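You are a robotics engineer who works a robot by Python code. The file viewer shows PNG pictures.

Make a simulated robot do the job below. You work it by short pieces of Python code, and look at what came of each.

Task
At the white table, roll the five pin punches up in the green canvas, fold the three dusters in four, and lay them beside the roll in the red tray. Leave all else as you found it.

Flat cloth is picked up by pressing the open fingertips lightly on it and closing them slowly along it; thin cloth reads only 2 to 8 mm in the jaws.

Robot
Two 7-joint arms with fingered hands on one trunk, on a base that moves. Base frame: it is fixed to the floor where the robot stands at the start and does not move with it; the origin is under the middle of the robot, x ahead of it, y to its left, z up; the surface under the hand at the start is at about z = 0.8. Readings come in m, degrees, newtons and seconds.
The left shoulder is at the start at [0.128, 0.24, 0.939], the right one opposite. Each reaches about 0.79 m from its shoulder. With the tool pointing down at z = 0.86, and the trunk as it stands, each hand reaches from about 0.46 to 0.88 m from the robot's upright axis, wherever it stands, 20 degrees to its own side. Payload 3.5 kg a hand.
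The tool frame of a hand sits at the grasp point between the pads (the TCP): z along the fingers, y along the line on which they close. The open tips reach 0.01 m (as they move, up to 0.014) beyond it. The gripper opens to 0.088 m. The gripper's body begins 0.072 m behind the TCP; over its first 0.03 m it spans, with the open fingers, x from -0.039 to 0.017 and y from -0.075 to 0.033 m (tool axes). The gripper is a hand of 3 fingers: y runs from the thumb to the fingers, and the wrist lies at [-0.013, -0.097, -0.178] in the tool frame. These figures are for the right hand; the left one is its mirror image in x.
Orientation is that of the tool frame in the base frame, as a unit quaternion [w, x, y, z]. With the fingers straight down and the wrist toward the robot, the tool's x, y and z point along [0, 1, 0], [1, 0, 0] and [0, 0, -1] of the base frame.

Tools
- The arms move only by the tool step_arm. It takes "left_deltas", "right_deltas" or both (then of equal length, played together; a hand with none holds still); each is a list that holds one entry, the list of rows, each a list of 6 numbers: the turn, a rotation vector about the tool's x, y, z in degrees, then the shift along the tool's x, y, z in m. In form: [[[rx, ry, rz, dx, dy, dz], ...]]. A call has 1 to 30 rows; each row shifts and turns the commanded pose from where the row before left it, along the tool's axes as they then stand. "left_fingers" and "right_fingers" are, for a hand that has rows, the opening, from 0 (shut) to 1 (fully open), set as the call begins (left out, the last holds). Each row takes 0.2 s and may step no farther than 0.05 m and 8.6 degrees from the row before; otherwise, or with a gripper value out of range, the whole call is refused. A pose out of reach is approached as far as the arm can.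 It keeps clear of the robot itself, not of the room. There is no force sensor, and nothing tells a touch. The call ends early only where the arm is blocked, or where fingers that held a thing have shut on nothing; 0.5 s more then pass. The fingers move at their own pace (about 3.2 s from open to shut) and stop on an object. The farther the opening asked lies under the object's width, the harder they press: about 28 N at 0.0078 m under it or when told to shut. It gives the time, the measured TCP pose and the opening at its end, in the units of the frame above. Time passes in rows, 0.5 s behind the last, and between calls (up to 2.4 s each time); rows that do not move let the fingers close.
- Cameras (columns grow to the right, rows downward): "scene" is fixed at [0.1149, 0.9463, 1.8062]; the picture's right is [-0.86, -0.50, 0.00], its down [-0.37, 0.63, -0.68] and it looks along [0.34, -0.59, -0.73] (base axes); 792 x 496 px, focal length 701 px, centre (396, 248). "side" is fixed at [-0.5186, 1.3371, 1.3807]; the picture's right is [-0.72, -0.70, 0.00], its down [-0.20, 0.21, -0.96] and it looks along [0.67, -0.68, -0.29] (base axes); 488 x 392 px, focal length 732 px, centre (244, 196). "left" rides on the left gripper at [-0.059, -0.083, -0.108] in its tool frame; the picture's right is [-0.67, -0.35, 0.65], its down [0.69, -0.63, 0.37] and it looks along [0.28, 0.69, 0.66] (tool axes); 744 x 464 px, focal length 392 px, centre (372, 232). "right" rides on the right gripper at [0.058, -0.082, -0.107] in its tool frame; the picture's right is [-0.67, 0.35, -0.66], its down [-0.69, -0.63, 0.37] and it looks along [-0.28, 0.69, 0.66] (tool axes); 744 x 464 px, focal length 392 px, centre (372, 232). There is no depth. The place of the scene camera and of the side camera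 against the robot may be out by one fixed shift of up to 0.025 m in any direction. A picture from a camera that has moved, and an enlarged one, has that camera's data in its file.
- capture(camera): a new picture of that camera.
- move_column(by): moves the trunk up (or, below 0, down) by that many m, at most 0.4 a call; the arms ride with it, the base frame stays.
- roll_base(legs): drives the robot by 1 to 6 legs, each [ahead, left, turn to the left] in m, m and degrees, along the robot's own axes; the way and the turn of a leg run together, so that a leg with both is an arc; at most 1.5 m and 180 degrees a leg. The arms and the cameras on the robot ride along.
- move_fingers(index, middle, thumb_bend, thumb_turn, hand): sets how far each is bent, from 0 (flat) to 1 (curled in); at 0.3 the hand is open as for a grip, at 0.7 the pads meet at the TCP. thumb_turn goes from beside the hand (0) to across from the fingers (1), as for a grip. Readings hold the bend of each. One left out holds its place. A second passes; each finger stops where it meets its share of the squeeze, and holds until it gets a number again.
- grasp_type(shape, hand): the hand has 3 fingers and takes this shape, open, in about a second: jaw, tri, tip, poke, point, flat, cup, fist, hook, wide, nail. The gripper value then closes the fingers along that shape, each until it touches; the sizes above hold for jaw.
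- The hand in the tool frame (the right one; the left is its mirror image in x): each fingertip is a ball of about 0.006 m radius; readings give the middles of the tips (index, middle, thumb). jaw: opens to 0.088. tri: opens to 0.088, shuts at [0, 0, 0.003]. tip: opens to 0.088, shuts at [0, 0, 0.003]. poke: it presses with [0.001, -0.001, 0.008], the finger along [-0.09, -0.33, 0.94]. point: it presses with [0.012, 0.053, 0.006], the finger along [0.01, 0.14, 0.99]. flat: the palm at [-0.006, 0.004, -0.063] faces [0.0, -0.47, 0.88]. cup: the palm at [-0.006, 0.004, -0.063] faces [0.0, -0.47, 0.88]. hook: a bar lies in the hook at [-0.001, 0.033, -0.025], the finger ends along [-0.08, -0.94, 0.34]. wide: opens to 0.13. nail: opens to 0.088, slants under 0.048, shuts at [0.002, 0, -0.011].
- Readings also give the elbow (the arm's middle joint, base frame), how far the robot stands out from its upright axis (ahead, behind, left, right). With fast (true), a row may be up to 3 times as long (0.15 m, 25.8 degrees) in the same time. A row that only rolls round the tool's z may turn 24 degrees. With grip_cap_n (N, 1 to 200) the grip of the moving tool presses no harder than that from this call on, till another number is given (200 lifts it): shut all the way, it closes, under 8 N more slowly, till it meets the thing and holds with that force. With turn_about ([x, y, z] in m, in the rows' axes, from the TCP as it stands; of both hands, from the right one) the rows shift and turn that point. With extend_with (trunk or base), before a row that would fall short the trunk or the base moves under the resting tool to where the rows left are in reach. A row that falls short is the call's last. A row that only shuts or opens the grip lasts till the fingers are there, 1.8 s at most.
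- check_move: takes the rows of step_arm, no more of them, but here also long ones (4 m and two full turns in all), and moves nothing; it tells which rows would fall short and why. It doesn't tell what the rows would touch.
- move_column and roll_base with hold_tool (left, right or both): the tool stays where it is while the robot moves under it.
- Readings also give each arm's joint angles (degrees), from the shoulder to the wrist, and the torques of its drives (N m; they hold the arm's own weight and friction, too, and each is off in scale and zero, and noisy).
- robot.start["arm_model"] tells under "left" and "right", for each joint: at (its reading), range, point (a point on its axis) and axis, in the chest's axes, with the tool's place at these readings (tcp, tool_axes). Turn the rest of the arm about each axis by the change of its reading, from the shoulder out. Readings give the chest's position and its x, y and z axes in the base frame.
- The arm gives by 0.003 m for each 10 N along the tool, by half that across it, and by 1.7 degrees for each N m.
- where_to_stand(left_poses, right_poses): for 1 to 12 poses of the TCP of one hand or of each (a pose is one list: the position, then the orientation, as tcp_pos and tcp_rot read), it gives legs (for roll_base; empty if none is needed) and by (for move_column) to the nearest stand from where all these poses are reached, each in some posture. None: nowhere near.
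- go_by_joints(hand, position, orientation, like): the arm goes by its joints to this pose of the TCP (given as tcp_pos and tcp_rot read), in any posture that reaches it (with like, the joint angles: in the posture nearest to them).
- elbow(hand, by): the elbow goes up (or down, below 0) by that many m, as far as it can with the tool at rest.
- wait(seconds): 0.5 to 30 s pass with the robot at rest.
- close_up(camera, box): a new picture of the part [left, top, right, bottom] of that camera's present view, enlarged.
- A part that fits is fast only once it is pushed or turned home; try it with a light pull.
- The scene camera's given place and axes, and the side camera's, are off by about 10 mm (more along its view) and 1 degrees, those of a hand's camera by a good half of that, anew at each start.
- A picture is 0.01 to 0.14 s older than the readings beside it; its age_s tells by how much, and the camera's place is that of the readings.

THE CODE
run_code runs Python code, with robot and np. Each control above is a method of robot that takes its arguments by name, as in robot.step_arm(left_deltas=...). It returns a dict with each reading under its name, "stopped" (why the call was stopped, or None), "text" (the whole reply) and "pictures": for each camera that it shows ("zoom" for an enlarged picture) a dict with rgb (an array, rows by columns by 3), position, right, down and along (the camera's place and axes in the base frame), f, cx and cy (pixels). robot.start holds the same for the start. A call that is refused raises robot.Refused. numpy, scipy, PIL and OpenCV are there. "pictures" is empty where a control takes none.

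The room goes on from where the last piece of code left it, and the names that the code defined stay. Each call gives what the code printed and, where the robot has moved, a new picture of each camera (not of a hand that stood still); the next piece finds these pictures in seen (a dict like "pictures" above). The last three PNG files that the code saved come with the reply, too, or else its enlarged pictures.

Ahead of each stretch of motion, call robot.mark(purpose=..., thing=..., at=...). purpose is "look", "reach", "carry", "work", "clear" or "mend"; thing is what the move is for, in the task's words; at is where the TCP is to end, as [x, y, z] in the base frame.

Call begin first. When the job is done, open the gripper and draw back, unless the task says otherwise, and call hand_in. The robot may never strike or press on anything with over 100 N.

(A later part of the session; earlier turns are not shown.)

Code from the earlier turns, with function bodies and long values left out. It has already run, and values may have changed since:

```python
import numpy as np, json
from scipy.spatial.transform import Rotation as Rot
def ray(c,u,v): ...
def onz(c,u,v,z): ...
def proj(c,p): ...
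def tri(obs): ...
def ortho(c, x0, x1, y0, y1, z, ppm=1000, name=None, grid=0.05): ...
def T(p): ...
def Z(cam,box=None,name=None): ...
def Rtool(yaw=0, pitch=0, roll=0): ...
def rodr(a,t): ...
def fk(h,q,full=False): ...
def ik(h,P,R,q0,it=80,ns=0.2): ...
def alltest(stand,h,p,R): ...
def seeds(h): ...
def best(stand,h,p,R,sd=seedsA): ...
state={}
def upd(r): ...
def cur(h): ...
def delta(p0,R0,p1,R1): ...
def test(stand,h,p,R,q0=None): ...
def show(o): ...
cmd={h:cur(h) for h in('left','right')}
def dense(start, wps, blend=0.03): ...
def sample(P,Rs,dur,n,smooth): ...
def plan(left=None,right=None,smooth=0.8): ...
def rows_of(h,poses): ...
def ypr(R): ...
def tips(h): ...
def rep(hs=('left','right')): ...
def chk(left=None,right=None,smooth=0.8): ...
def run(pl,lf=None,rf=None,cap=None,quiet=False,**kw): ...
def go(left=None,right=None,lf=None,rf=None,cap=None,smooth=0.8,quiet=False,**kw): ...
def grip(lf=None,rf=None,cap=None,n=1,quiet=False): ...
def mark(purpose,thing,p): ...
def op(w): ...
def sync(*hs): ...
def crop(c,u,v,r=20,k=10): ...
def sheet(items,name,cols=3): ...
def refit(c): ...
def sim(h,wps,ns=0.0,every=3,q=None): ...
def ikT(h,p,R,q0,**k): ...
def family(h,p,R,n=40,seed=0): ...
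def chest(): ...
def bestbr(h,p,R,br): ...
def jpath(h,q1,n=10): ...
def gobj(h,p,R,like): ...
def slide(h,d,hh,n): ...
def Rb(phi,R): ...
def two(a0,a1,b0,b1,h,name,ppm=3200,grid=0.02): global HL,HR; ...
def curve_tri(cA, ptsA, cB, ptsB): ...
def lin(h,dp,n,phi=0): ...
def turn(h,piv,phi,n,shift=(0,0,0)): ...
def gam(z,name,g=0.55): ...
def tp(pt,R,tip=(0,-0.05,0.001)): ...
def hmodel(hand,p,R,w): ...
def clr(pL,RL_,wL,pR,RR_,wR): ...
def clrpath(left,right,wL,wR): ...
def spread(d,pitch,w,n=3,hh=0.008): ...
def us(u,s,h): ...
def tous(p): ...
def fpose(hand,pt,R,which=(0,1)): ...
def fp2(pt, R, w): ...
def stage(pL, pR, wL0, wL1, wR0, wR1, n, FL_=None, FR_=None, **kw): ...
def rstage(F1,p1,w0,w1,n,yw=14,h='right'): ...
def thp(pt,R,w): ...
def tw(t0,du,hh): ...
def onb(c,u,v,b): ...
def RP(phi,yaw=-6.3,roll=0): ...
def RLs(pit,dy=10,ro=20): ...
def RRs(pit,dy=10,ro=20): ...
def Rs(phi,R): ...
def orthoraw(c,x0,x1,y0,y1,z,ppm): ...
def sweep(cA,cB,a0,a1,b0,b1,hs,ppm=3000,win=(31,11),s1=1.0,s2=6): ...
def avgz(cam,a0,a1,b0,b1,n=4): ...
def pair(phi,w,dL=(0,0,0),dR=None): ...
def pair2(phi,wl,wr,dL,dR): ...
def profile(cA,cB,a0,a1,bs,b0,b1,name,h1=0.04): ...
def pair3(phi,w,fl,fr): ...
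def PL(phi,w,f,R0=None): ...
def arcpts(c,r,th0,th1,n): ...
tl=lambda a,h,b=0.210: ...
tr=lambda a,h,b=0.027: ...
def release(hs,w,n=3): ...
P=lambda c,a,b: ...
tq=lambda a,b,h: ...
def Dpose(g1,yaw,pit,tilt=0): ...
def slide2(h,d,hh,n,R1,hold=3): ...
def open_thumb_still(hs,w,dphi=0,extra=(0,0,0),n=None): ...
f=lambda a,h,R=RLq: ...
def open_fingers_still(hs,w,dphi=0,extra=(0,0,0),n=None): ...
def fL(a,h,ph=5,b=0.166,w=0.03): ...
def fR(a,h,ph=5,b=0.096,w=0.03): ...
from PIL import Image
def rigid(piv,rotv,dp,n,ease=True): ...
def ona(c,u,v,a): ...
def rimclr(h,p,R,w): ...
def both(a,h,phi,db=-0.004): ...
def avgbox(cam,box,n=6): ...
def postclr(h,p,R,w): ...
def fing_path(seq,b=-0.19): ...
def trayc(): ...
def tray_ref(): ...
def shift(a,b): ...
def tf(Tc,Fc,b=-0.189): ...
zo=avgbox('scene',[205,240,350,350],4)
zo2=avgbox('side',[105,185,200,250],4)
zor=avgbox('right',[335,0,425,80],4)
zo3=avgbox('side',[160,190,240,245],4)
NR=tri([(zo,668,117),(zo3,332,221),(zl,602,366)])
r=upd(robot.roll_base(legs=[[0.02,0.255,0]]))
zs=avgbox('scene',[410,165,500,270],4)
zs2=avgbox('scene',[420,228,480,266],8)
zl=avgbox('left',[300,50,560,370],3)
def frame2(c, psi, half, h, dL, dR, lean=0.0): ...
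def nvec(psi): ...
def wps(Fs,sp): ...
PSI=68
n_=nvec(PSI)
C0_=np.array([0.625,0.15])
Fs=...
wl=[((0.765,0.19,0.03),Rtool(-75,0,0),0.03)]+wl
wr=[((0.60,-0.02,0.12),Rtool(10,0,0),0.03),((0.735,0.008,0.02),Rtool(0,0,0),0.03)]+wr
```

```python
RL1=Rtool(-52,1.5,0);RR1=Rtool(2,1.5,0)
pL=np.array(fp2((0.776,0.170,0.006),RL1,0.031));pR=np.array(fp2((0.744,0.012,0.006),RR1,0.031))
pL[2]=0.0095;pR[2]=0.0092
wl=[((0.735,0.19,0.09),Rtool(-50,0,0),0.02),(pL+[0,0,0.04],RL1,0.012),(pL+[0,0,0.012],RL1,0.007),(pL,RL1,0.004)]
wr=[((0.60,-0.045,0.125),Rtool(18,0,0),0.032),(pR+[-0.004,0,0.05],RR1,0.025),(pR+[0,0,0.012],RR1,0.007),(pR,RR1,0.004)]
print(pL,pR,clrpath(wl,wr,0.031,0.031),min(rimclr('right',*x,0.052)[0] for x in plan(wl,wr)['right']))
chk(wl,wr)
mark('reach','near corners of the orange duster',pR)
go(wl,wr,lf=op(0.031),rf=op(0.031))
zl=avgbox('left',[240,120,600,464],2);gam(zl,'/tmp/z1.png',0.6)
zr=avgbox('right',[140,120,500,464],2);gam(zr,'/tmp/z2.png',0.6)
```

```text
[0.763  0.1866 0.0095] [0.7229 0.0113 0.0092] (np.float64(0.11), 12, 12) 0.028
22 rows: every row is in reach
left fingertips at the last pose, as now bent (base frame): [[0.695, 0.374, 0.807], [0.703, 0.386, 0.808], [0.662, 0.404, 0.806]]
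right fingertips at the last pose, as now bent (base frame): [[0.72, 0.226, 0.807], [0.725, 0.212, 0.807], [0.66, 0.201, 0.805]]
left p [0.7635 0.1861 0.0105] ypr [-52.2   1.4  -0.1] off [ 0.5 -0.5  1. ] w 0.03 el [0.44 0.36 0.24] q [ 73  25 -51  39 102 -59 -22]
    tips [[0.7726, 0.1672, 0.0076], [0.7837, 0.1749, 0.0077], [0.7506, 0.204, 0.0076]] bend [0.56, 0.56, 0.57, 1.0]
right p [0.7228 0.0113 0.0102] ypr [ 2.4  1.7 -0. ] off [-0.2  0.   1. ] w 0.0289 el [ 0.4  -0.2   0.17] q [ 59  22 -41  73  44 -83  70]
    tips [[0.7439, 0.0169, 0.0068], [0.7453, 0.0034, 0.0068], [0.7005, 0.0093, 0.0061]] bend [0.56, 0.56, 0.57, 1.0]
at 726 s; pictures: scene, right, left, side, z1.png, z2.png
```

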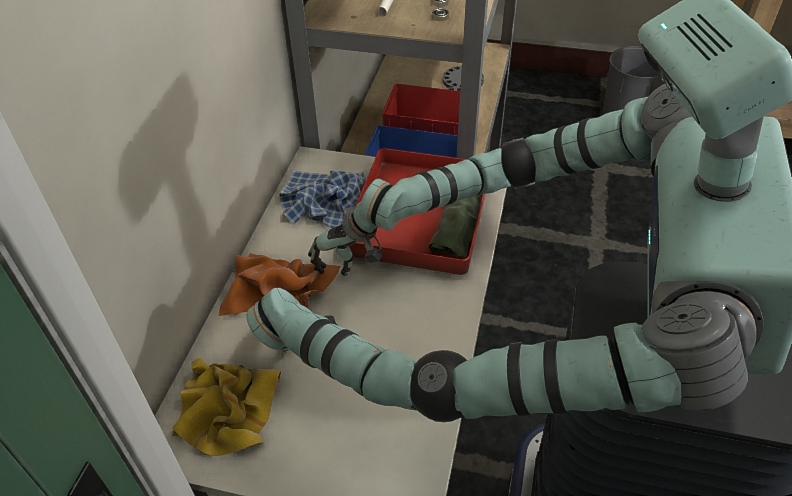

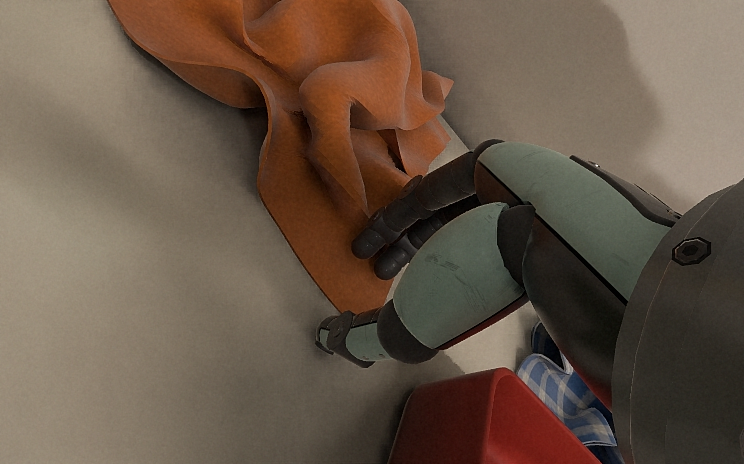

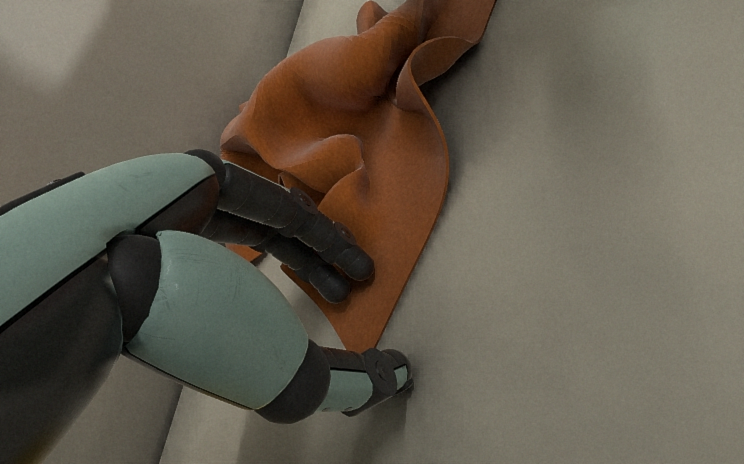

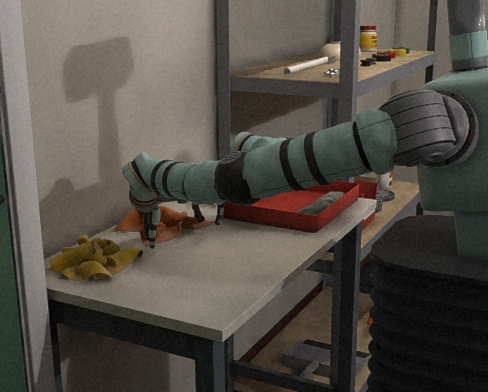

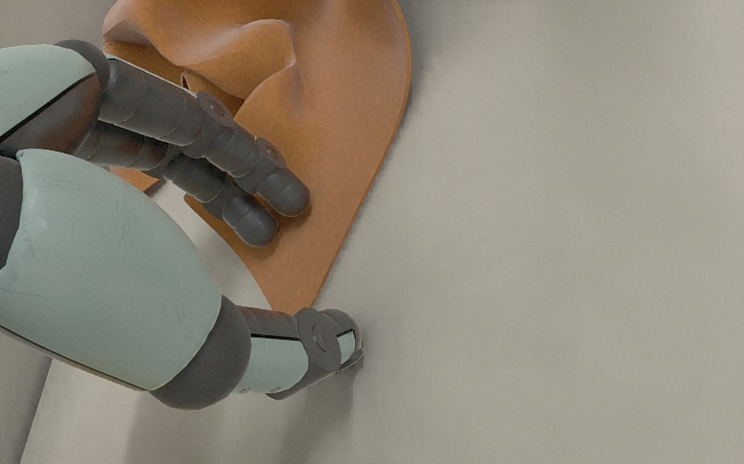

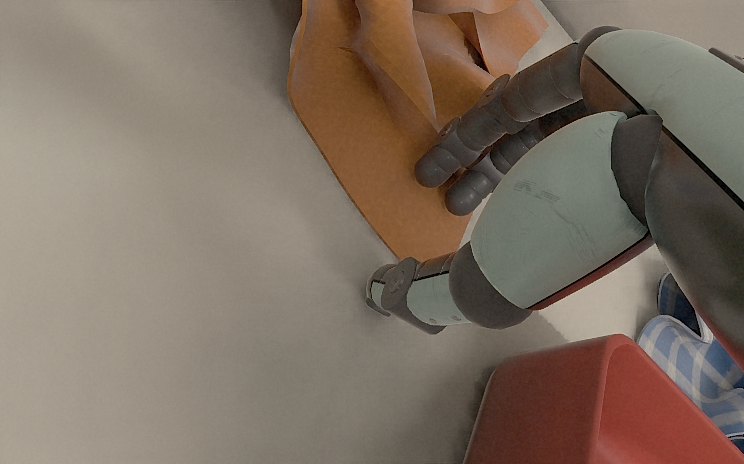

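```python
pl={'left':slide2('left',0.0145,0.0088,6,Rtool(-52,2.5,0)),'right':slide2('right',0.014,0.0088,6,Rtool(2,1.5,0))}
run(pl,lf=0,rf=0,cap=7)
mark('work','orange duster',(0.67,0.0,0.27))
pL,RL_=cmd['left'];pR,RR_=cmd['right']
go([(pL+[-0.004,0.004,0.02],RL_,0.006),(pL+[-0.03,0.018,0.06],Rtool(-45,6,0),0.012)],[(pR+[0,0,0.02],RR_,0.006),(pR+[-0.01,-0.003,0.06],Rtool(8,6,0),0.012)])
zo=avgbox('scene',[205,200,400,350],2);gam(zo,'/tmp/z1.png',0.75)
zo2=avgbox('side',[105,150,250,266],2);gam(zo2,'/tmp/z3.png',0.7)
```

```text
left p [0.7733 0.1747 0.0105] ypr [-52.2   2.4  -0.2] off [ 1.4 -0.5  1.7] w 0.0 el [0.44 0.34 0.24] q [ 76  20 -49  30 104 -58 -28]
    tips [[0.7705, 0.1702, 0.0075], [0.7792, 0.1808, 0.008], [0.772, 0.1768, 0.0077]] bend [0.7, 0.72, 0.32, 1.0]
right p [0.7363 0.0124 0.0108] ypr [ 1.9  1.6 -0. ] off [-0.6  0.6  2. ] w 0.0 el [ 0.41 -0.19  0.18] q [ 61  20 -41  68  44 -80  68]
    tips [[0.7401, 0.0179, 0.0069], [0.7375, 0.0024, 0.0063], [0.7269, 0.012, 0.0064]] bend [0.7, 0.71, 0.7, 1.0]
left p [0.7419 0.1917 0.069 ] ypr [-45.2   5.8   0.3] off [-0.1 -1.4  0.2] w 0.0 el [0.42 0.44 0.25] q [ 72  40 -56  68  92 -54   5]
    tips [[0.7402, 0.1854, 0.0657], [0.75, 0.1979, 0.0661], [0.7389, 0.1947, 0.0663]] bend [0.69, 0.71, 0.7, 1.0]
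right p [0.7264 0.0089 0.0683] ypr [8. 6. 0.] off [-0.5  0.1 -0.5] w 0.0 el [ 0.41 -0.22  0.18] q [ 60  26 -38  82  49 -85  66]
    tips [[0.7294, 0.0136, 0.0653], [0.7291, -0.0008, 0.0639], [0.7197, 0.0067, 0.0631]] bend [0.7, 0.71, 0.7, 1.0]
at 732 s; pictures: scene, right, left, side, z1.png, z3.png
```

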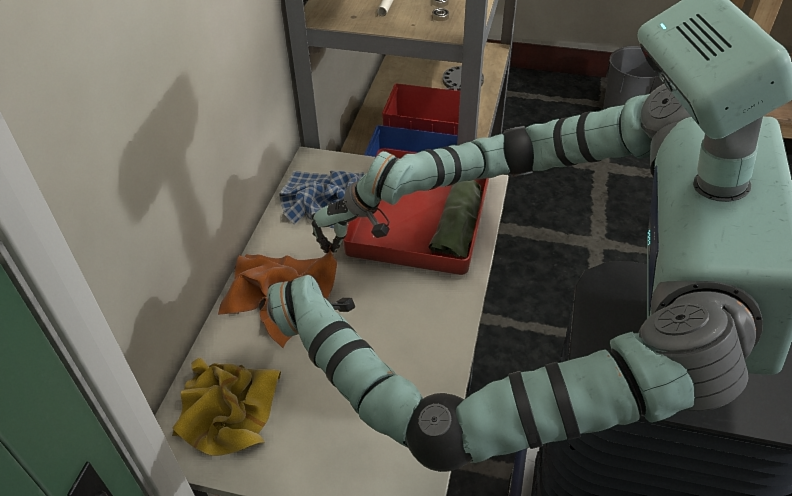

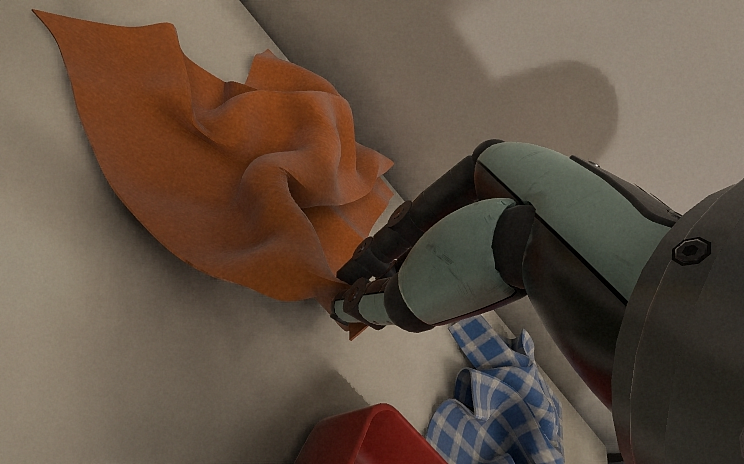

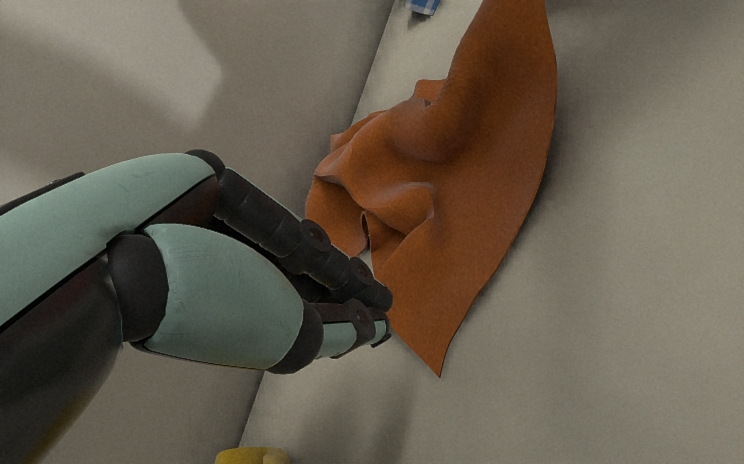

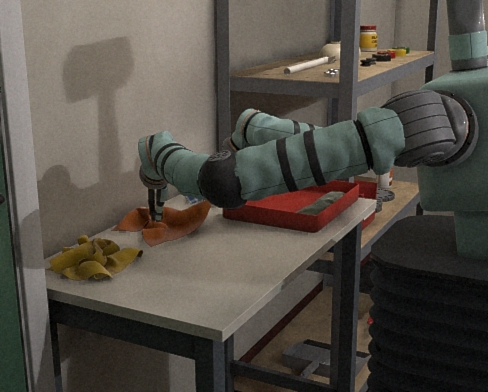

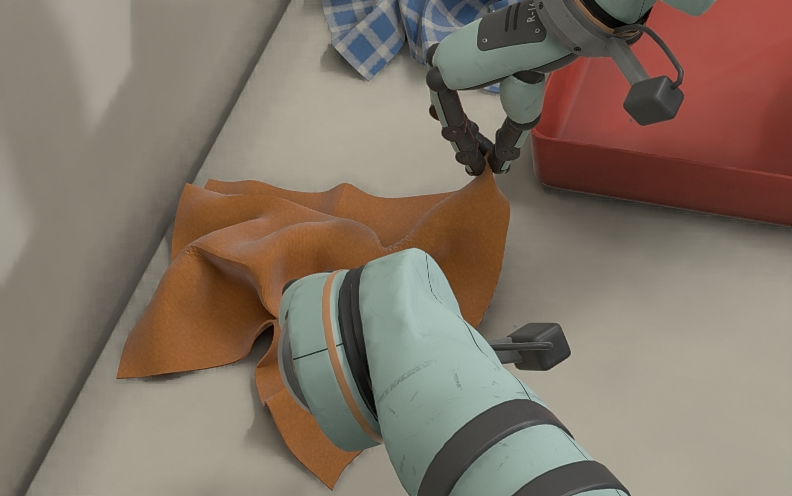

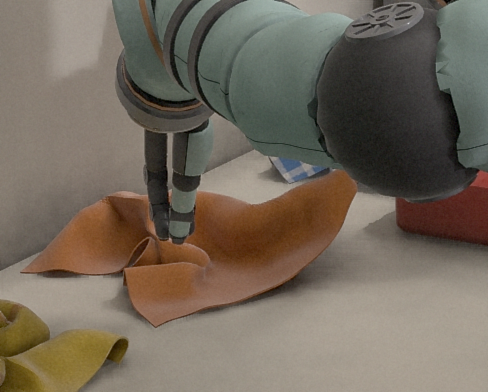

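```python
zl=avgbox('left',[330,200,560,400],3);zr=avgbox('right',[10,0,240,200],3);gam(zl,'/tmp/z1.png',0.6)
def px(c,box_src,uv):
    # map a pixel of the full picture to the zoomed picture c
    full=Z(c['cam']);o,d=ray(full,*uv);return proj(c,o+d*0.3)
HL=Z('left');HR=Z('right')
print('NL',tri([(HL,440,377),(HR,33,10),(zo,332,489),(zo2,157,325)]))
a=ortho(zl,0.70,0.84,0.10,0.25,0.004,4000,None,0.01);b=ortho(zr,0.70,0.84,0.10,0.25,0.004,4000,None,0.01)
Image.fromarray(np.hstack([np.array(a),np.array(b)])).save('/tmp/o1.png')
```

```text
NL (array([0.7549, 0.2016, 0.001 ]), array([0.0016, 0.0014, 0.0006, 0.0017]))
at 732 s; pictures: z1.png, o1.png
```

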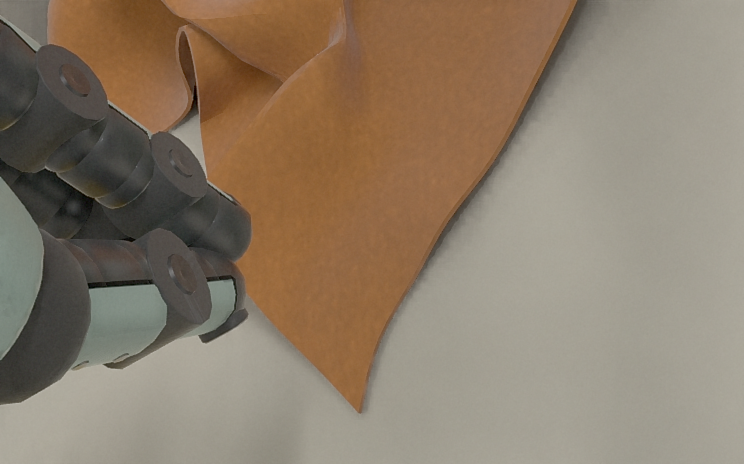

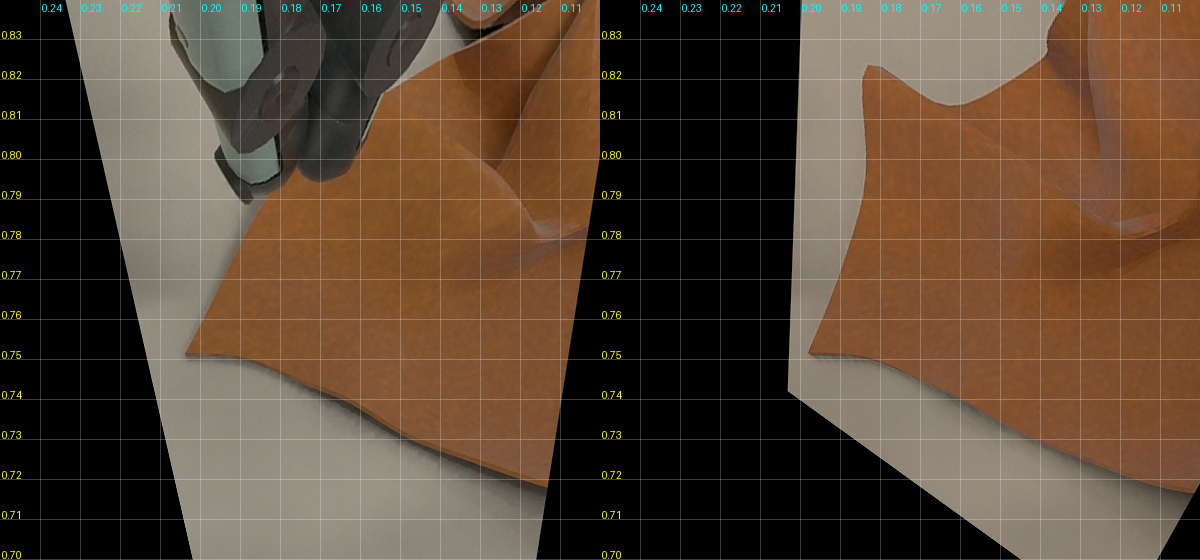

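```python
RL1=Rtool(-66,0.6,0);w=0.038
pL=np.array(thp((0.7565,0.196,0.006),RL1,w));pL[2]=0.0088
mark('reach','left corner of the orange duster',pL)
go([(pL+[-0.003,0.003,0.035],RL1,0.006),(pL+[0,0,0.012],RL1,0.006),(pL,RL1,0.003)],lf=op(w))
zl=avgbox('left',[240,120,600,464],1);gam(zl,'/tmp/z1.png',0.6)
run({'left':[cmd['left']]*9},lf=0,cap=7)
zl=avgbox('left',[240,120,600,464],1);gam(zl,'/tmp/z2.png',0.6)
zr=avgbox('right',[0,0,300,220],1);gam(zr,'/tmp/z3.png',0.6)
```

```text
left p [0.7659 0.1727 0.0388] ypr [-66.    0.5  -0.1] off [-0.8 -0.3 30. ] w 0.0384 el [0.45 0.3  0.28] q [ 84  16 -46  14 115 -72 -45]
    tips [[0.7716, 0.1477, 0.0361], [0.7845, 0.1545, 0.0365], [0.7554, 0.1961, 0.0366]] bend [0.53, 0.53, 0.51, 1.0]
left p [0.7659 0.1732 0.0387] ypr [-66.    0.5  -0.1] off [-0.8  0.2 29.9] w 0.0 el [0.45 0.3  0.28] q [ 83  16 -46  14 115 -72 -45]
    tips [[0.7618, 0.1681, 0.0346], [0.7744, 0.1757, 0.036], [0.7638, 0.1772, 0.0355]] bend [0.7, 0.71, 0.7, 1.0]
at 739 s; pictures: scene, left, side, z1.png, z2.png, z3.png
```

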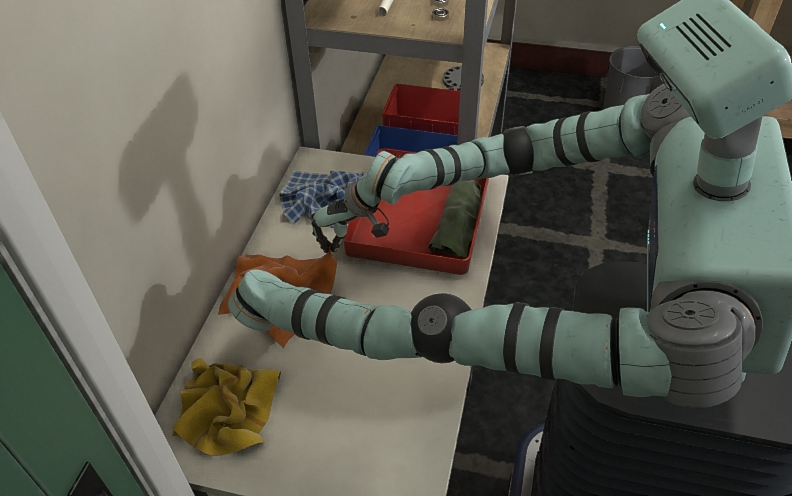

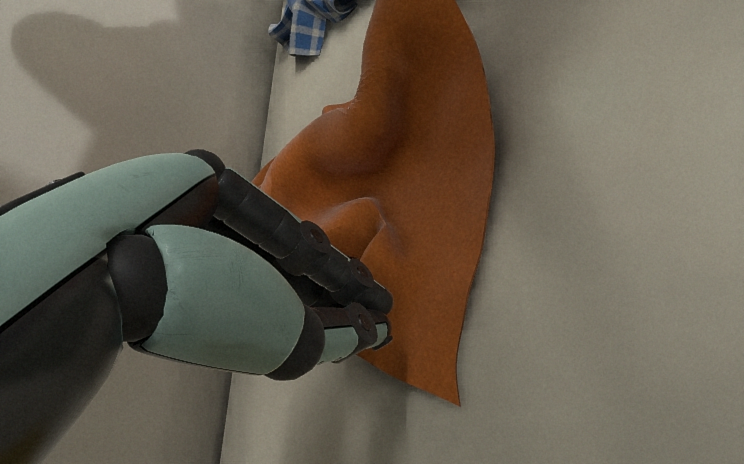

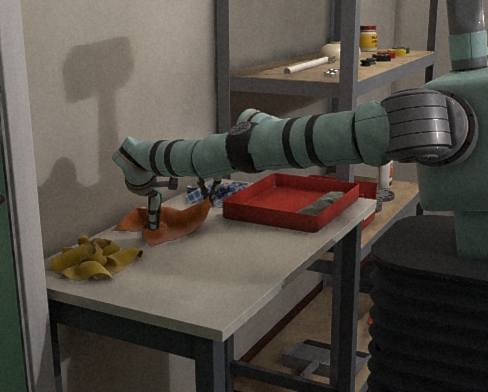

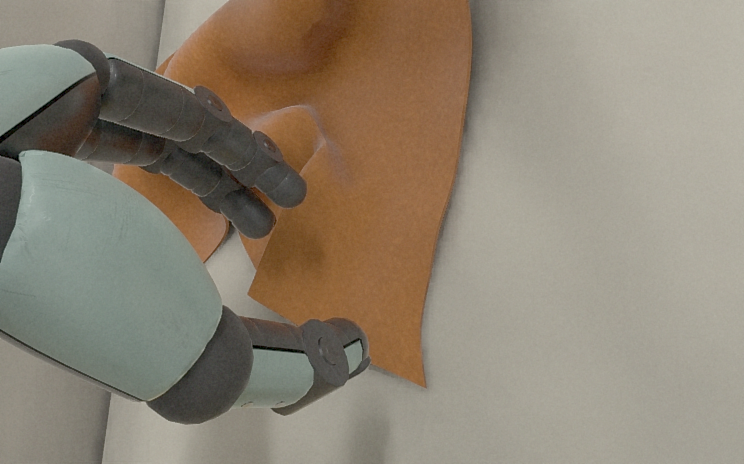

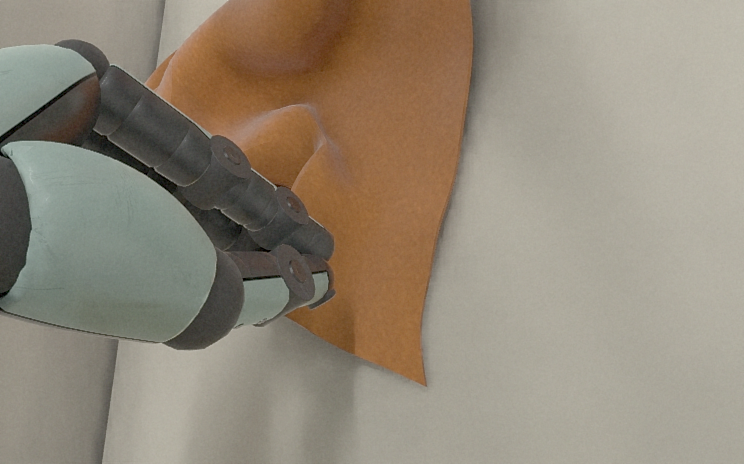

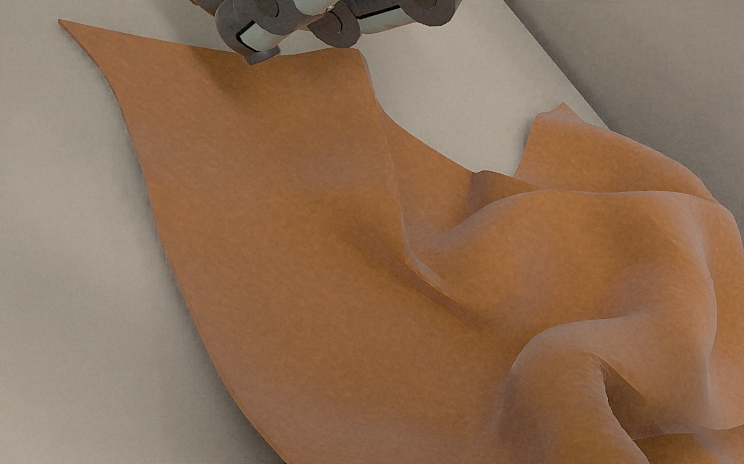

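```python
def run(pl,lf=None,rf=None,cap=None,quiet=False,**kw):
    n=len(next(iter(pl.values())));k=int(np.ceil(n/30));cuts=np.linspace(0,n,k+1).round().astype(int)
    for i in range(k):
        a=dict(kw)
        for h in pl: a[h+'_deltas']=[rows_of(h,pl[h][cuts[i]:cuts[i+1]])]
        if i==0:
            if lf is not None: a['left_fingers']=float(lf)
            if rf is not None: a['right_fingers']=float(rf)
            if cap is not None: a['grip_cap_n']=cap
        r=upd(robot.step_arm(**a))
        for h in pl: cmd[h]=pl[h][cuts[i+1]-1]
        short=[h for h in pl if np.linalg.norm(cur(h)[0]-cmd[h][0])>0.008]
        if r['stopped'] or short:
            print('STOPPED',r['stopped'],'short',short);rep(list(pl))
            for h in pl: cmd[h]=cur(h)
            raise RuntimeError('stopped')
    if not quiet: rep(list(pl))
    return r
def ok(left=None,right=None,smooth=0.8):
    r=chk(left,right,smooth)
    if not r['text'].startswith('every row is in reach'): raise RuntimeError('not in reach')
sync('left')
RL1=Rtool(-50,0.6,0);w=0.038
pL=np.array(thp((0.7565,0.195,0.006),RL1,w));pL[2]=0.0088;print(pL)
wl=[(pL+[-0.004,0.002,0.03],RL1,0.002),(pL+[0,0,0.012],RL1,0.004),(pL,RL1,0.003)]
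ok(wl)
mark('reach','left corner of the orange duster',pL)
go(wl,lf=op(w))
zl=avgbox('left',[240,120,600,464],1);gam(zl,'/tmp/z1.png',0.6)
```

```text
[0.7727 0.1757 0.0088]
13 rows: every row is in reach
left fingertips at the last pose, as now bent (base frame): [[0.688, 0.378, 0.806], [0.696, 0.391, 0.806], [0.686, 0.387, 0.806]]
left p [0.7706 0.1755 0.0105] ypr [-50.4   0.7   0.3] off [-2.1 -0.2  1.7] w 0.0376 el [0.44 0.34 0.25] q [ 76  23 -55  34 103 -57 -22]
    tips [[0.7825, 0.153, 0.0077], [0.7933, 0.1622, 0.0078], [0.7539, 0.1954, 0.008]] bend [0.53, 0.53, 0.53, 1.0]
at 743 s; pictures: scene, left, side, z1.png
```

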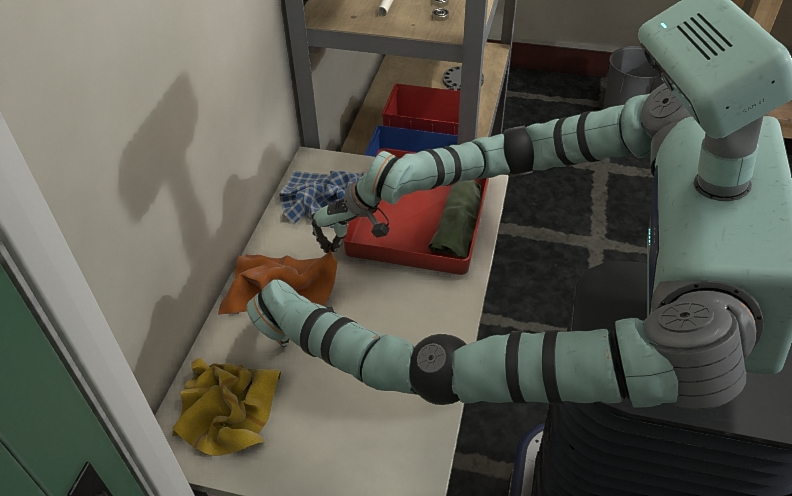

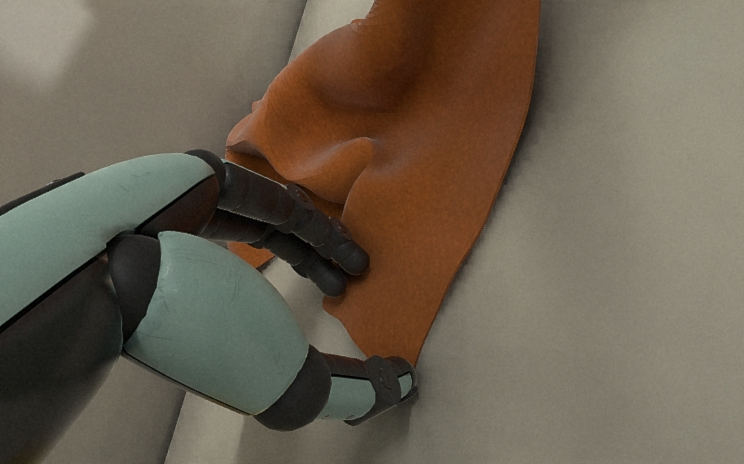

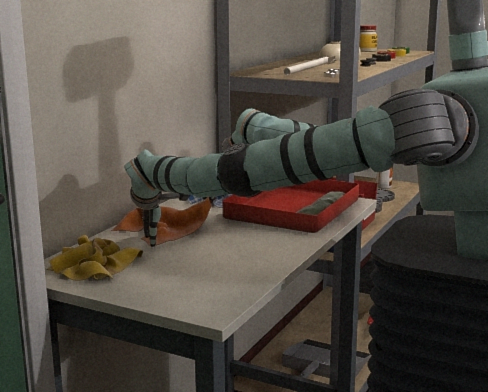

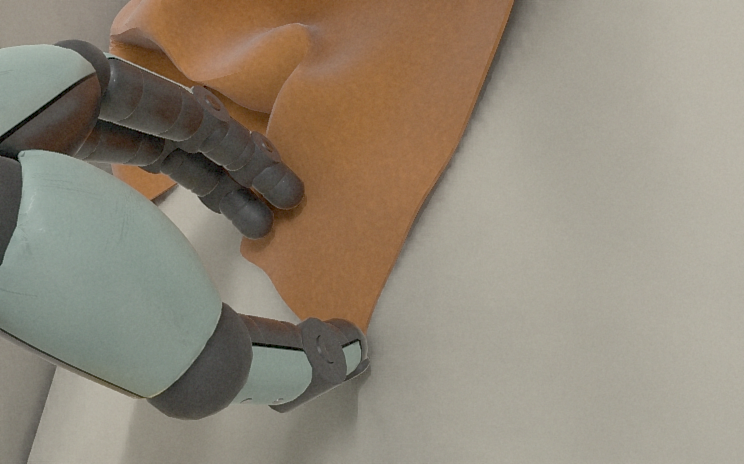

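```python
run({'left':[cmd['left']]*9},lf=0,cap=7)
zl=avgbox('left',[240,120,600,464],1);gam(zl,'/tmp/z2.png',0.6)
zr=avgbox('right',[0,0,300,220],1);gam(zr,'/tmp/z3.png',0.6)
```

```text
left p [0.7711 0.1752 0.0113] ypr [-50.4   0.7   0.3] off [-1.6 -0.5  2.5] w 0.0 el [0.44 0.34 0.25] q [ 76  22 -55  34 104 -57 -22]
    tips [[0.7663, 0.1727, 0.0091], [0.7804, 0.1789, 0.0074], [0.7688, 0.1808, 0.0074]] bend [0.71, 0.7, 0.7, 1.0]
at 747 s; pictures: scene, left, side, z2.png, z3.png
```

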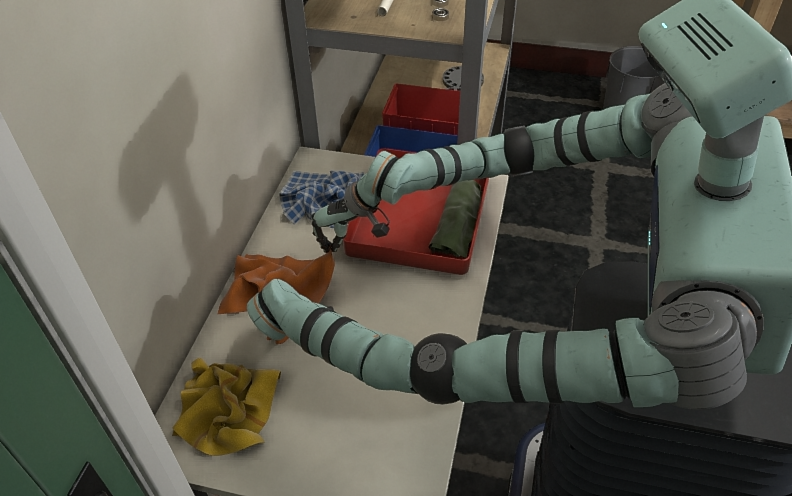

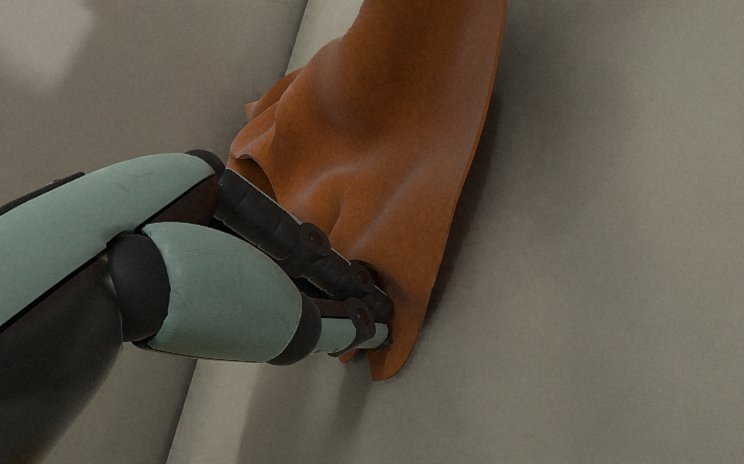

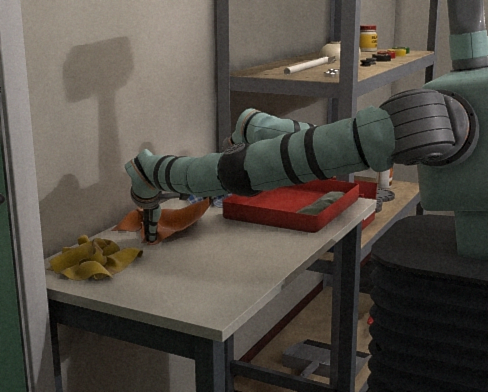

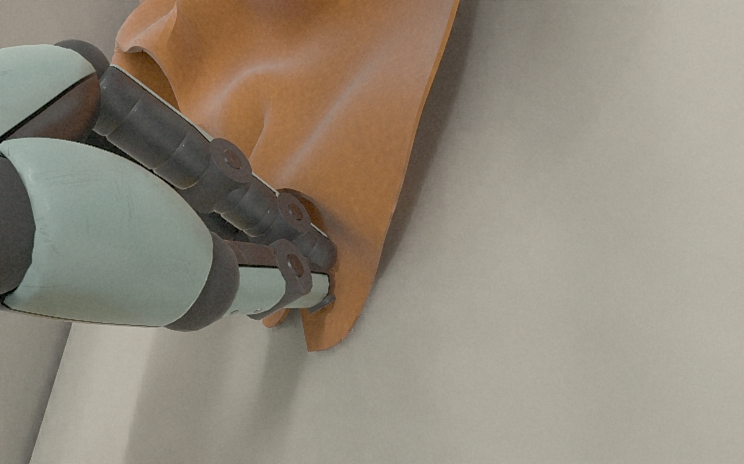

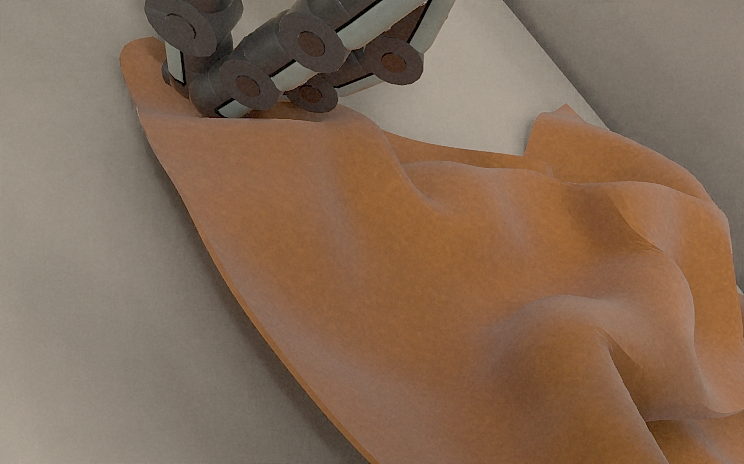

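```python
p,R=cmd['left']
go([(p+[-0.006,0,0.018],R,0.005),(p+[-0.016,0.002,0.04],R,0.008)])
zl=avgbox('left',[240,120,600,464],1);gam(zl,'/tmp/z2.png',0.6)
zr=avgbox('right',[0,0,300,220],1);gam(zr,'/tmp/z3.png',0.6)
```

```text
left p [0.7539 0.1777 0.0498] ypr [-50.3   0.6   0.3] off [-2.8 -0.   1. ] w 0.0 el [0.44 0.39 0.26] q [ 76  32 -57  52 100 -60  -7]
    tips [[0.7492, 0.1752, 0.0476], [0.7632, 0.1814, 0.0459], [0.7512, 0.1816, 0.0473]] bend [0.71, 0.7, 0.7, 1.0]
at 749 s; pictures: scene, left, side, z2.png, z3.png
```

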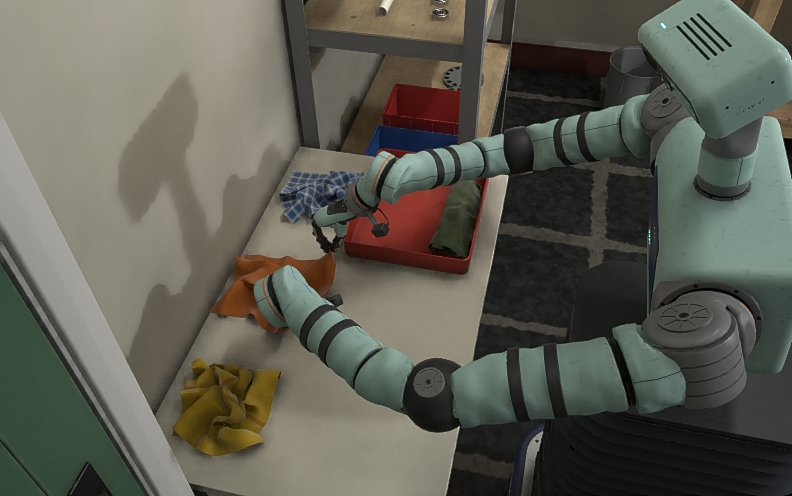

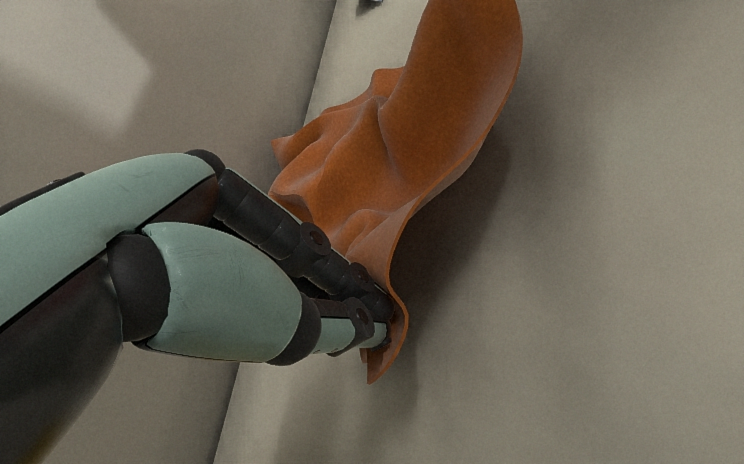

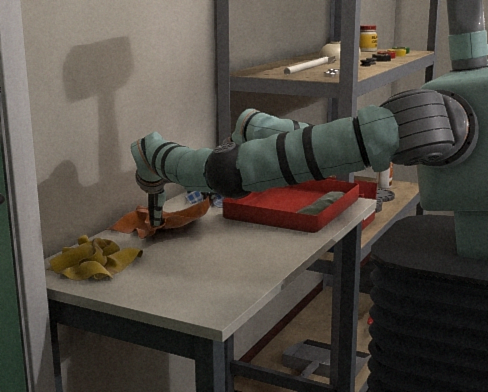

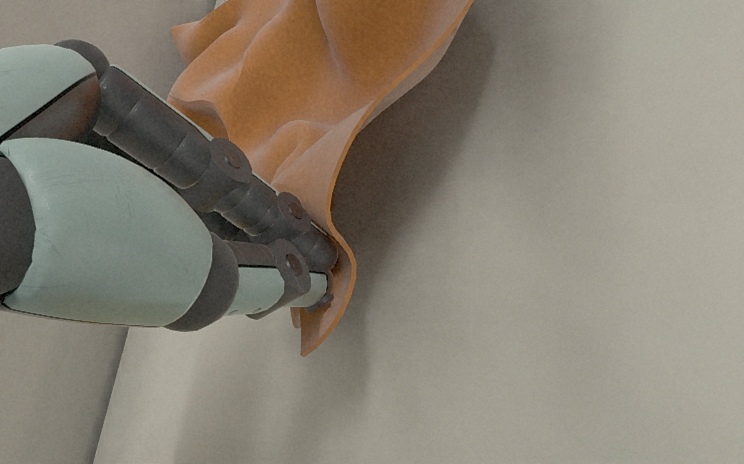

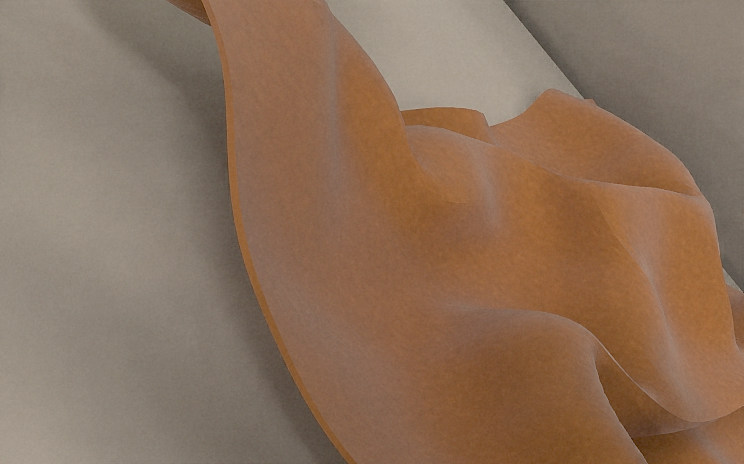

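```python
dL,dR=-38,12
Fs=[frame2((0.725,0.10),-2,0.092,0.12,dL,dR,-4),frame2((0.68,0.125),15,0.097,0.22,dL,dR,-8),frame2((0.62,0.16),38,0.099,0.275,dL,dR,-12)]
wl,wr=wps(Fs,0.02)
sim('left',wl,every=5);sim('right',wr,every=5)
ok(wl,wr)
mark('work','orange duster',Fs[-1]['right'][0])
go(wl,wr)
zo=avgbox('scene',[205,80,480,350],2);gam(zo,'/tmp/z1.png',0.75)
zo2=avgbox('side',[110,60,340,266],2);gam(zo2,'/tmp/z3.png',0.7)
```

```text
0 [0.75 0.18 0.05] err 0.000 m 49 [ 76  31 -57  51 100 -59  -7] el [0.44 0.39 0.26] wr [0.7  0.26 0.23]
5 [0.72 0.2  0.14] err 0.000 m 61 [ 79  48 -62  83  86 -63  32] el [0.42 0.46 0.31] wr [0.63 0.26 0.31]
10 [0.66 0.22 0.21] err 0.000 m 38 [ 85  60 -63 106  83 -77  65] el [0.4  0.5  0.36] wr [0.55 0.26 0.38]
15 [0.58 0.23 0.26] err 0.000 m 18 [  97   67  -68  126   92 -104  108] el [0.38 0.51 0.42] wr [0.46 0.24 0.43]
17 [0.56 0.24 0.28] err 0.000 m 14 [ 102   68  -70  130   98 -110  118] el [0.38 0.51 0.43] wr [0.44 0.23 0.44]
0 [0.73 0.01 0.07] err 0.000 m 49 [ 61  26 -38  80  50 -85  65] el [ 0.41 -0.21  0.18] wr [ 0.62 -0.02  0.24]
5 [0.71 0.02 0.16] err 0.000 m 51 [ 68  28 -34  86  65 -97  60] el [ 0.43 -0.22  0.22] wr [ 0.61 -0.02  0.33]
10 [0.69 0.06 0.25] err 0.000 m 52 [ 74  29 -29  88  79 -96  43] el [ 0.44 -0.21  0.26] wr [ 0.6  -0.03  0.41]
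13 [0.68 0.08 0.28] err 0.000 m 51 [ 77  28 -27  86  86 -95  32] el [ 0.45 -0.2   0.27] wr [ 0.6  -0.02  0.43]
18 rows: every row is in reach
left fingertips at the last pose, as now bent (base frame): [[0.467, 0.38, 1.072], [0.467, 0.395, 1.073], [0.462, 0.384, 1.072]]
right fingertips at the last pose, as now bent (base frame): [[0.628, 0.272, 1.072], [0.641, 0.265, 1.071], [0.629, 0.261, 1.069]]
left p [0.5554 0.2397 0.2753] ypr [-0.6  9.   7.4] off [-3.6  1.6  0.3] w 0.0 el [0.38 0.51 0.44] q [ 104   69  -71  131   98 -110  119]
    tips [[0.5547, 0.2347, 0.2723], [0.559, 0.2496, 0.2731], [0.5512, 0.2404, 0.2722]] bend [0.71, 0.71, 0.7, 1.0]
right p [0.6808 0.0819 0.2746] ypr [50.4 10.9 -2.7] off [-0.2 -0.1 -0.4] w 0.0 el [ 0.45 -0.21  0.27] q [ 77  29 -28  87  87 -95  33]
    tips [[0.6802, 0.0875, 0.2717], [0.6896, 0.0766, 0.2708], [0.6777, 0.076, 0.2689]] bend [0.71, 0.71, 0.7, 1.0]
at 754 s; pictures: scene, right, left, side, z1.png, z3.png
```

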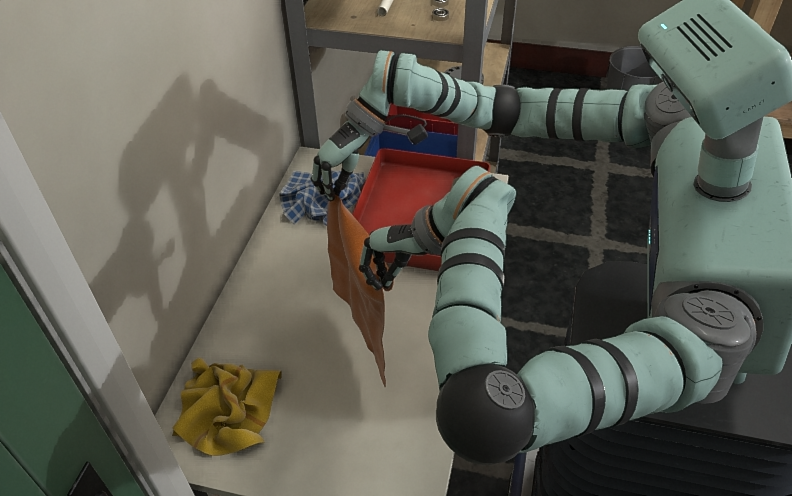

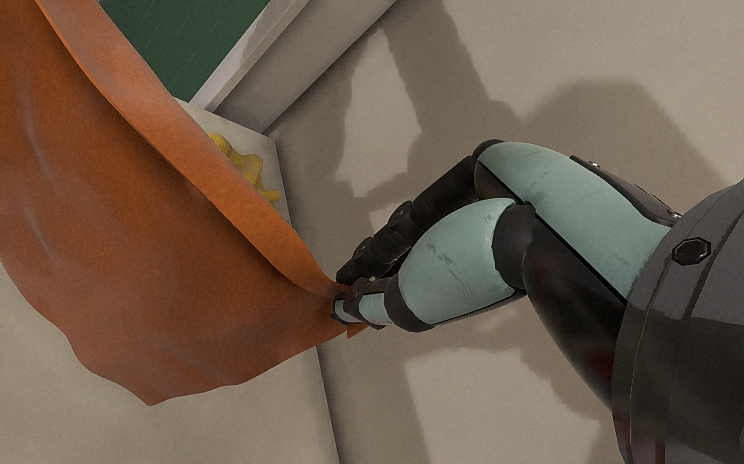

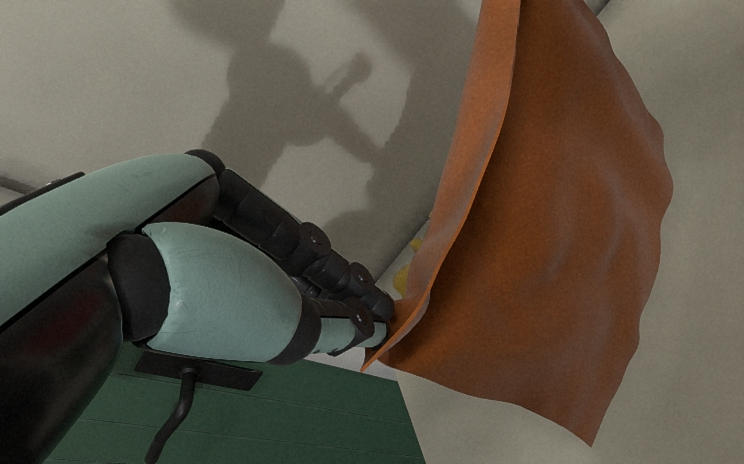

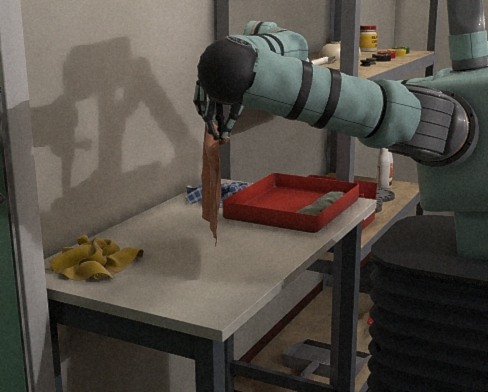

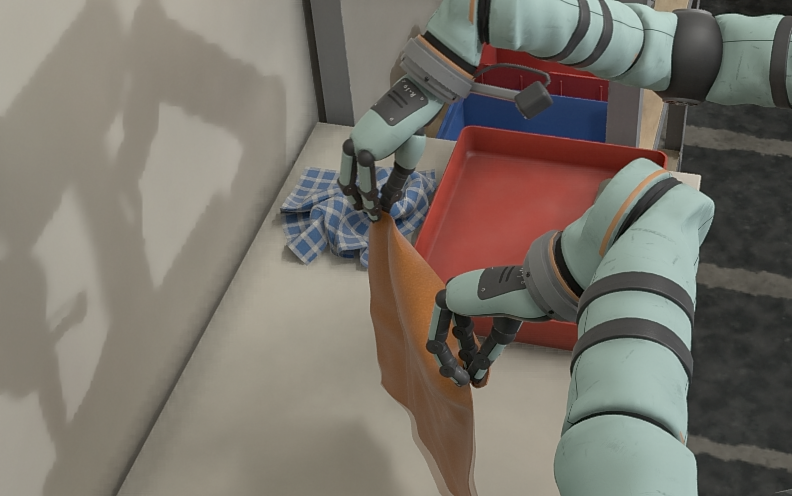

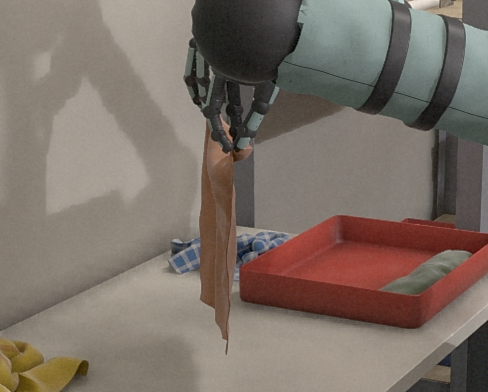

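```python
HL=Z('left');HR=Z('right');HS=Z('scene');HD=Z('side')
BL=tri([(HL,591,447),(HS,385,387),(zo2,226,354)]);BR=tri([(HR,150,405),(zo2,201,300),(zo,384,388)]);print('BL',BL,'BR',BR,np.linalg.norm(BL[0]-BR[0]))
for h in('left','right'): print(h,np.mean(tips(h),0))
print('TL on plane',[np.round(onz(HL,362,372,z),3) for z in(0.265,0.27,0.275,0.28)])
zl=avgbox('left',[300,200,500,420],2);gam(zl,'/tmp/z1.png',0.6)
zr=avgbox('right',[240,220,440,380],2);gam(zr,'/tmp/z2.png',0.6)
zq=avgbox('scene',[310,160,420,300],2);gam(zq,'/tmp/z3.png',0.7)
```

```text
BL (array([0.5481, 0.2771, 0.0645]), array([0.0008, 0.0002, 0.0008])) BR (array([0.6951, 0.0849, 0.042 ]), array([0.0038, 0.0008, 0.0045])) 0.24296050774815964
left [0.555  0.2416 0.2725]
right [0.6825 0.08   0.2705]
TL on plane [array([0.547, 0.259, 0.265]), array([0.542, 0.254, 0.27 ]), array([0.537, 0.248, 0.275]), array([0.532, 0.243, 0.28 ])]
at 754 s; pictures: z1.png, z2.png, z3.png
```

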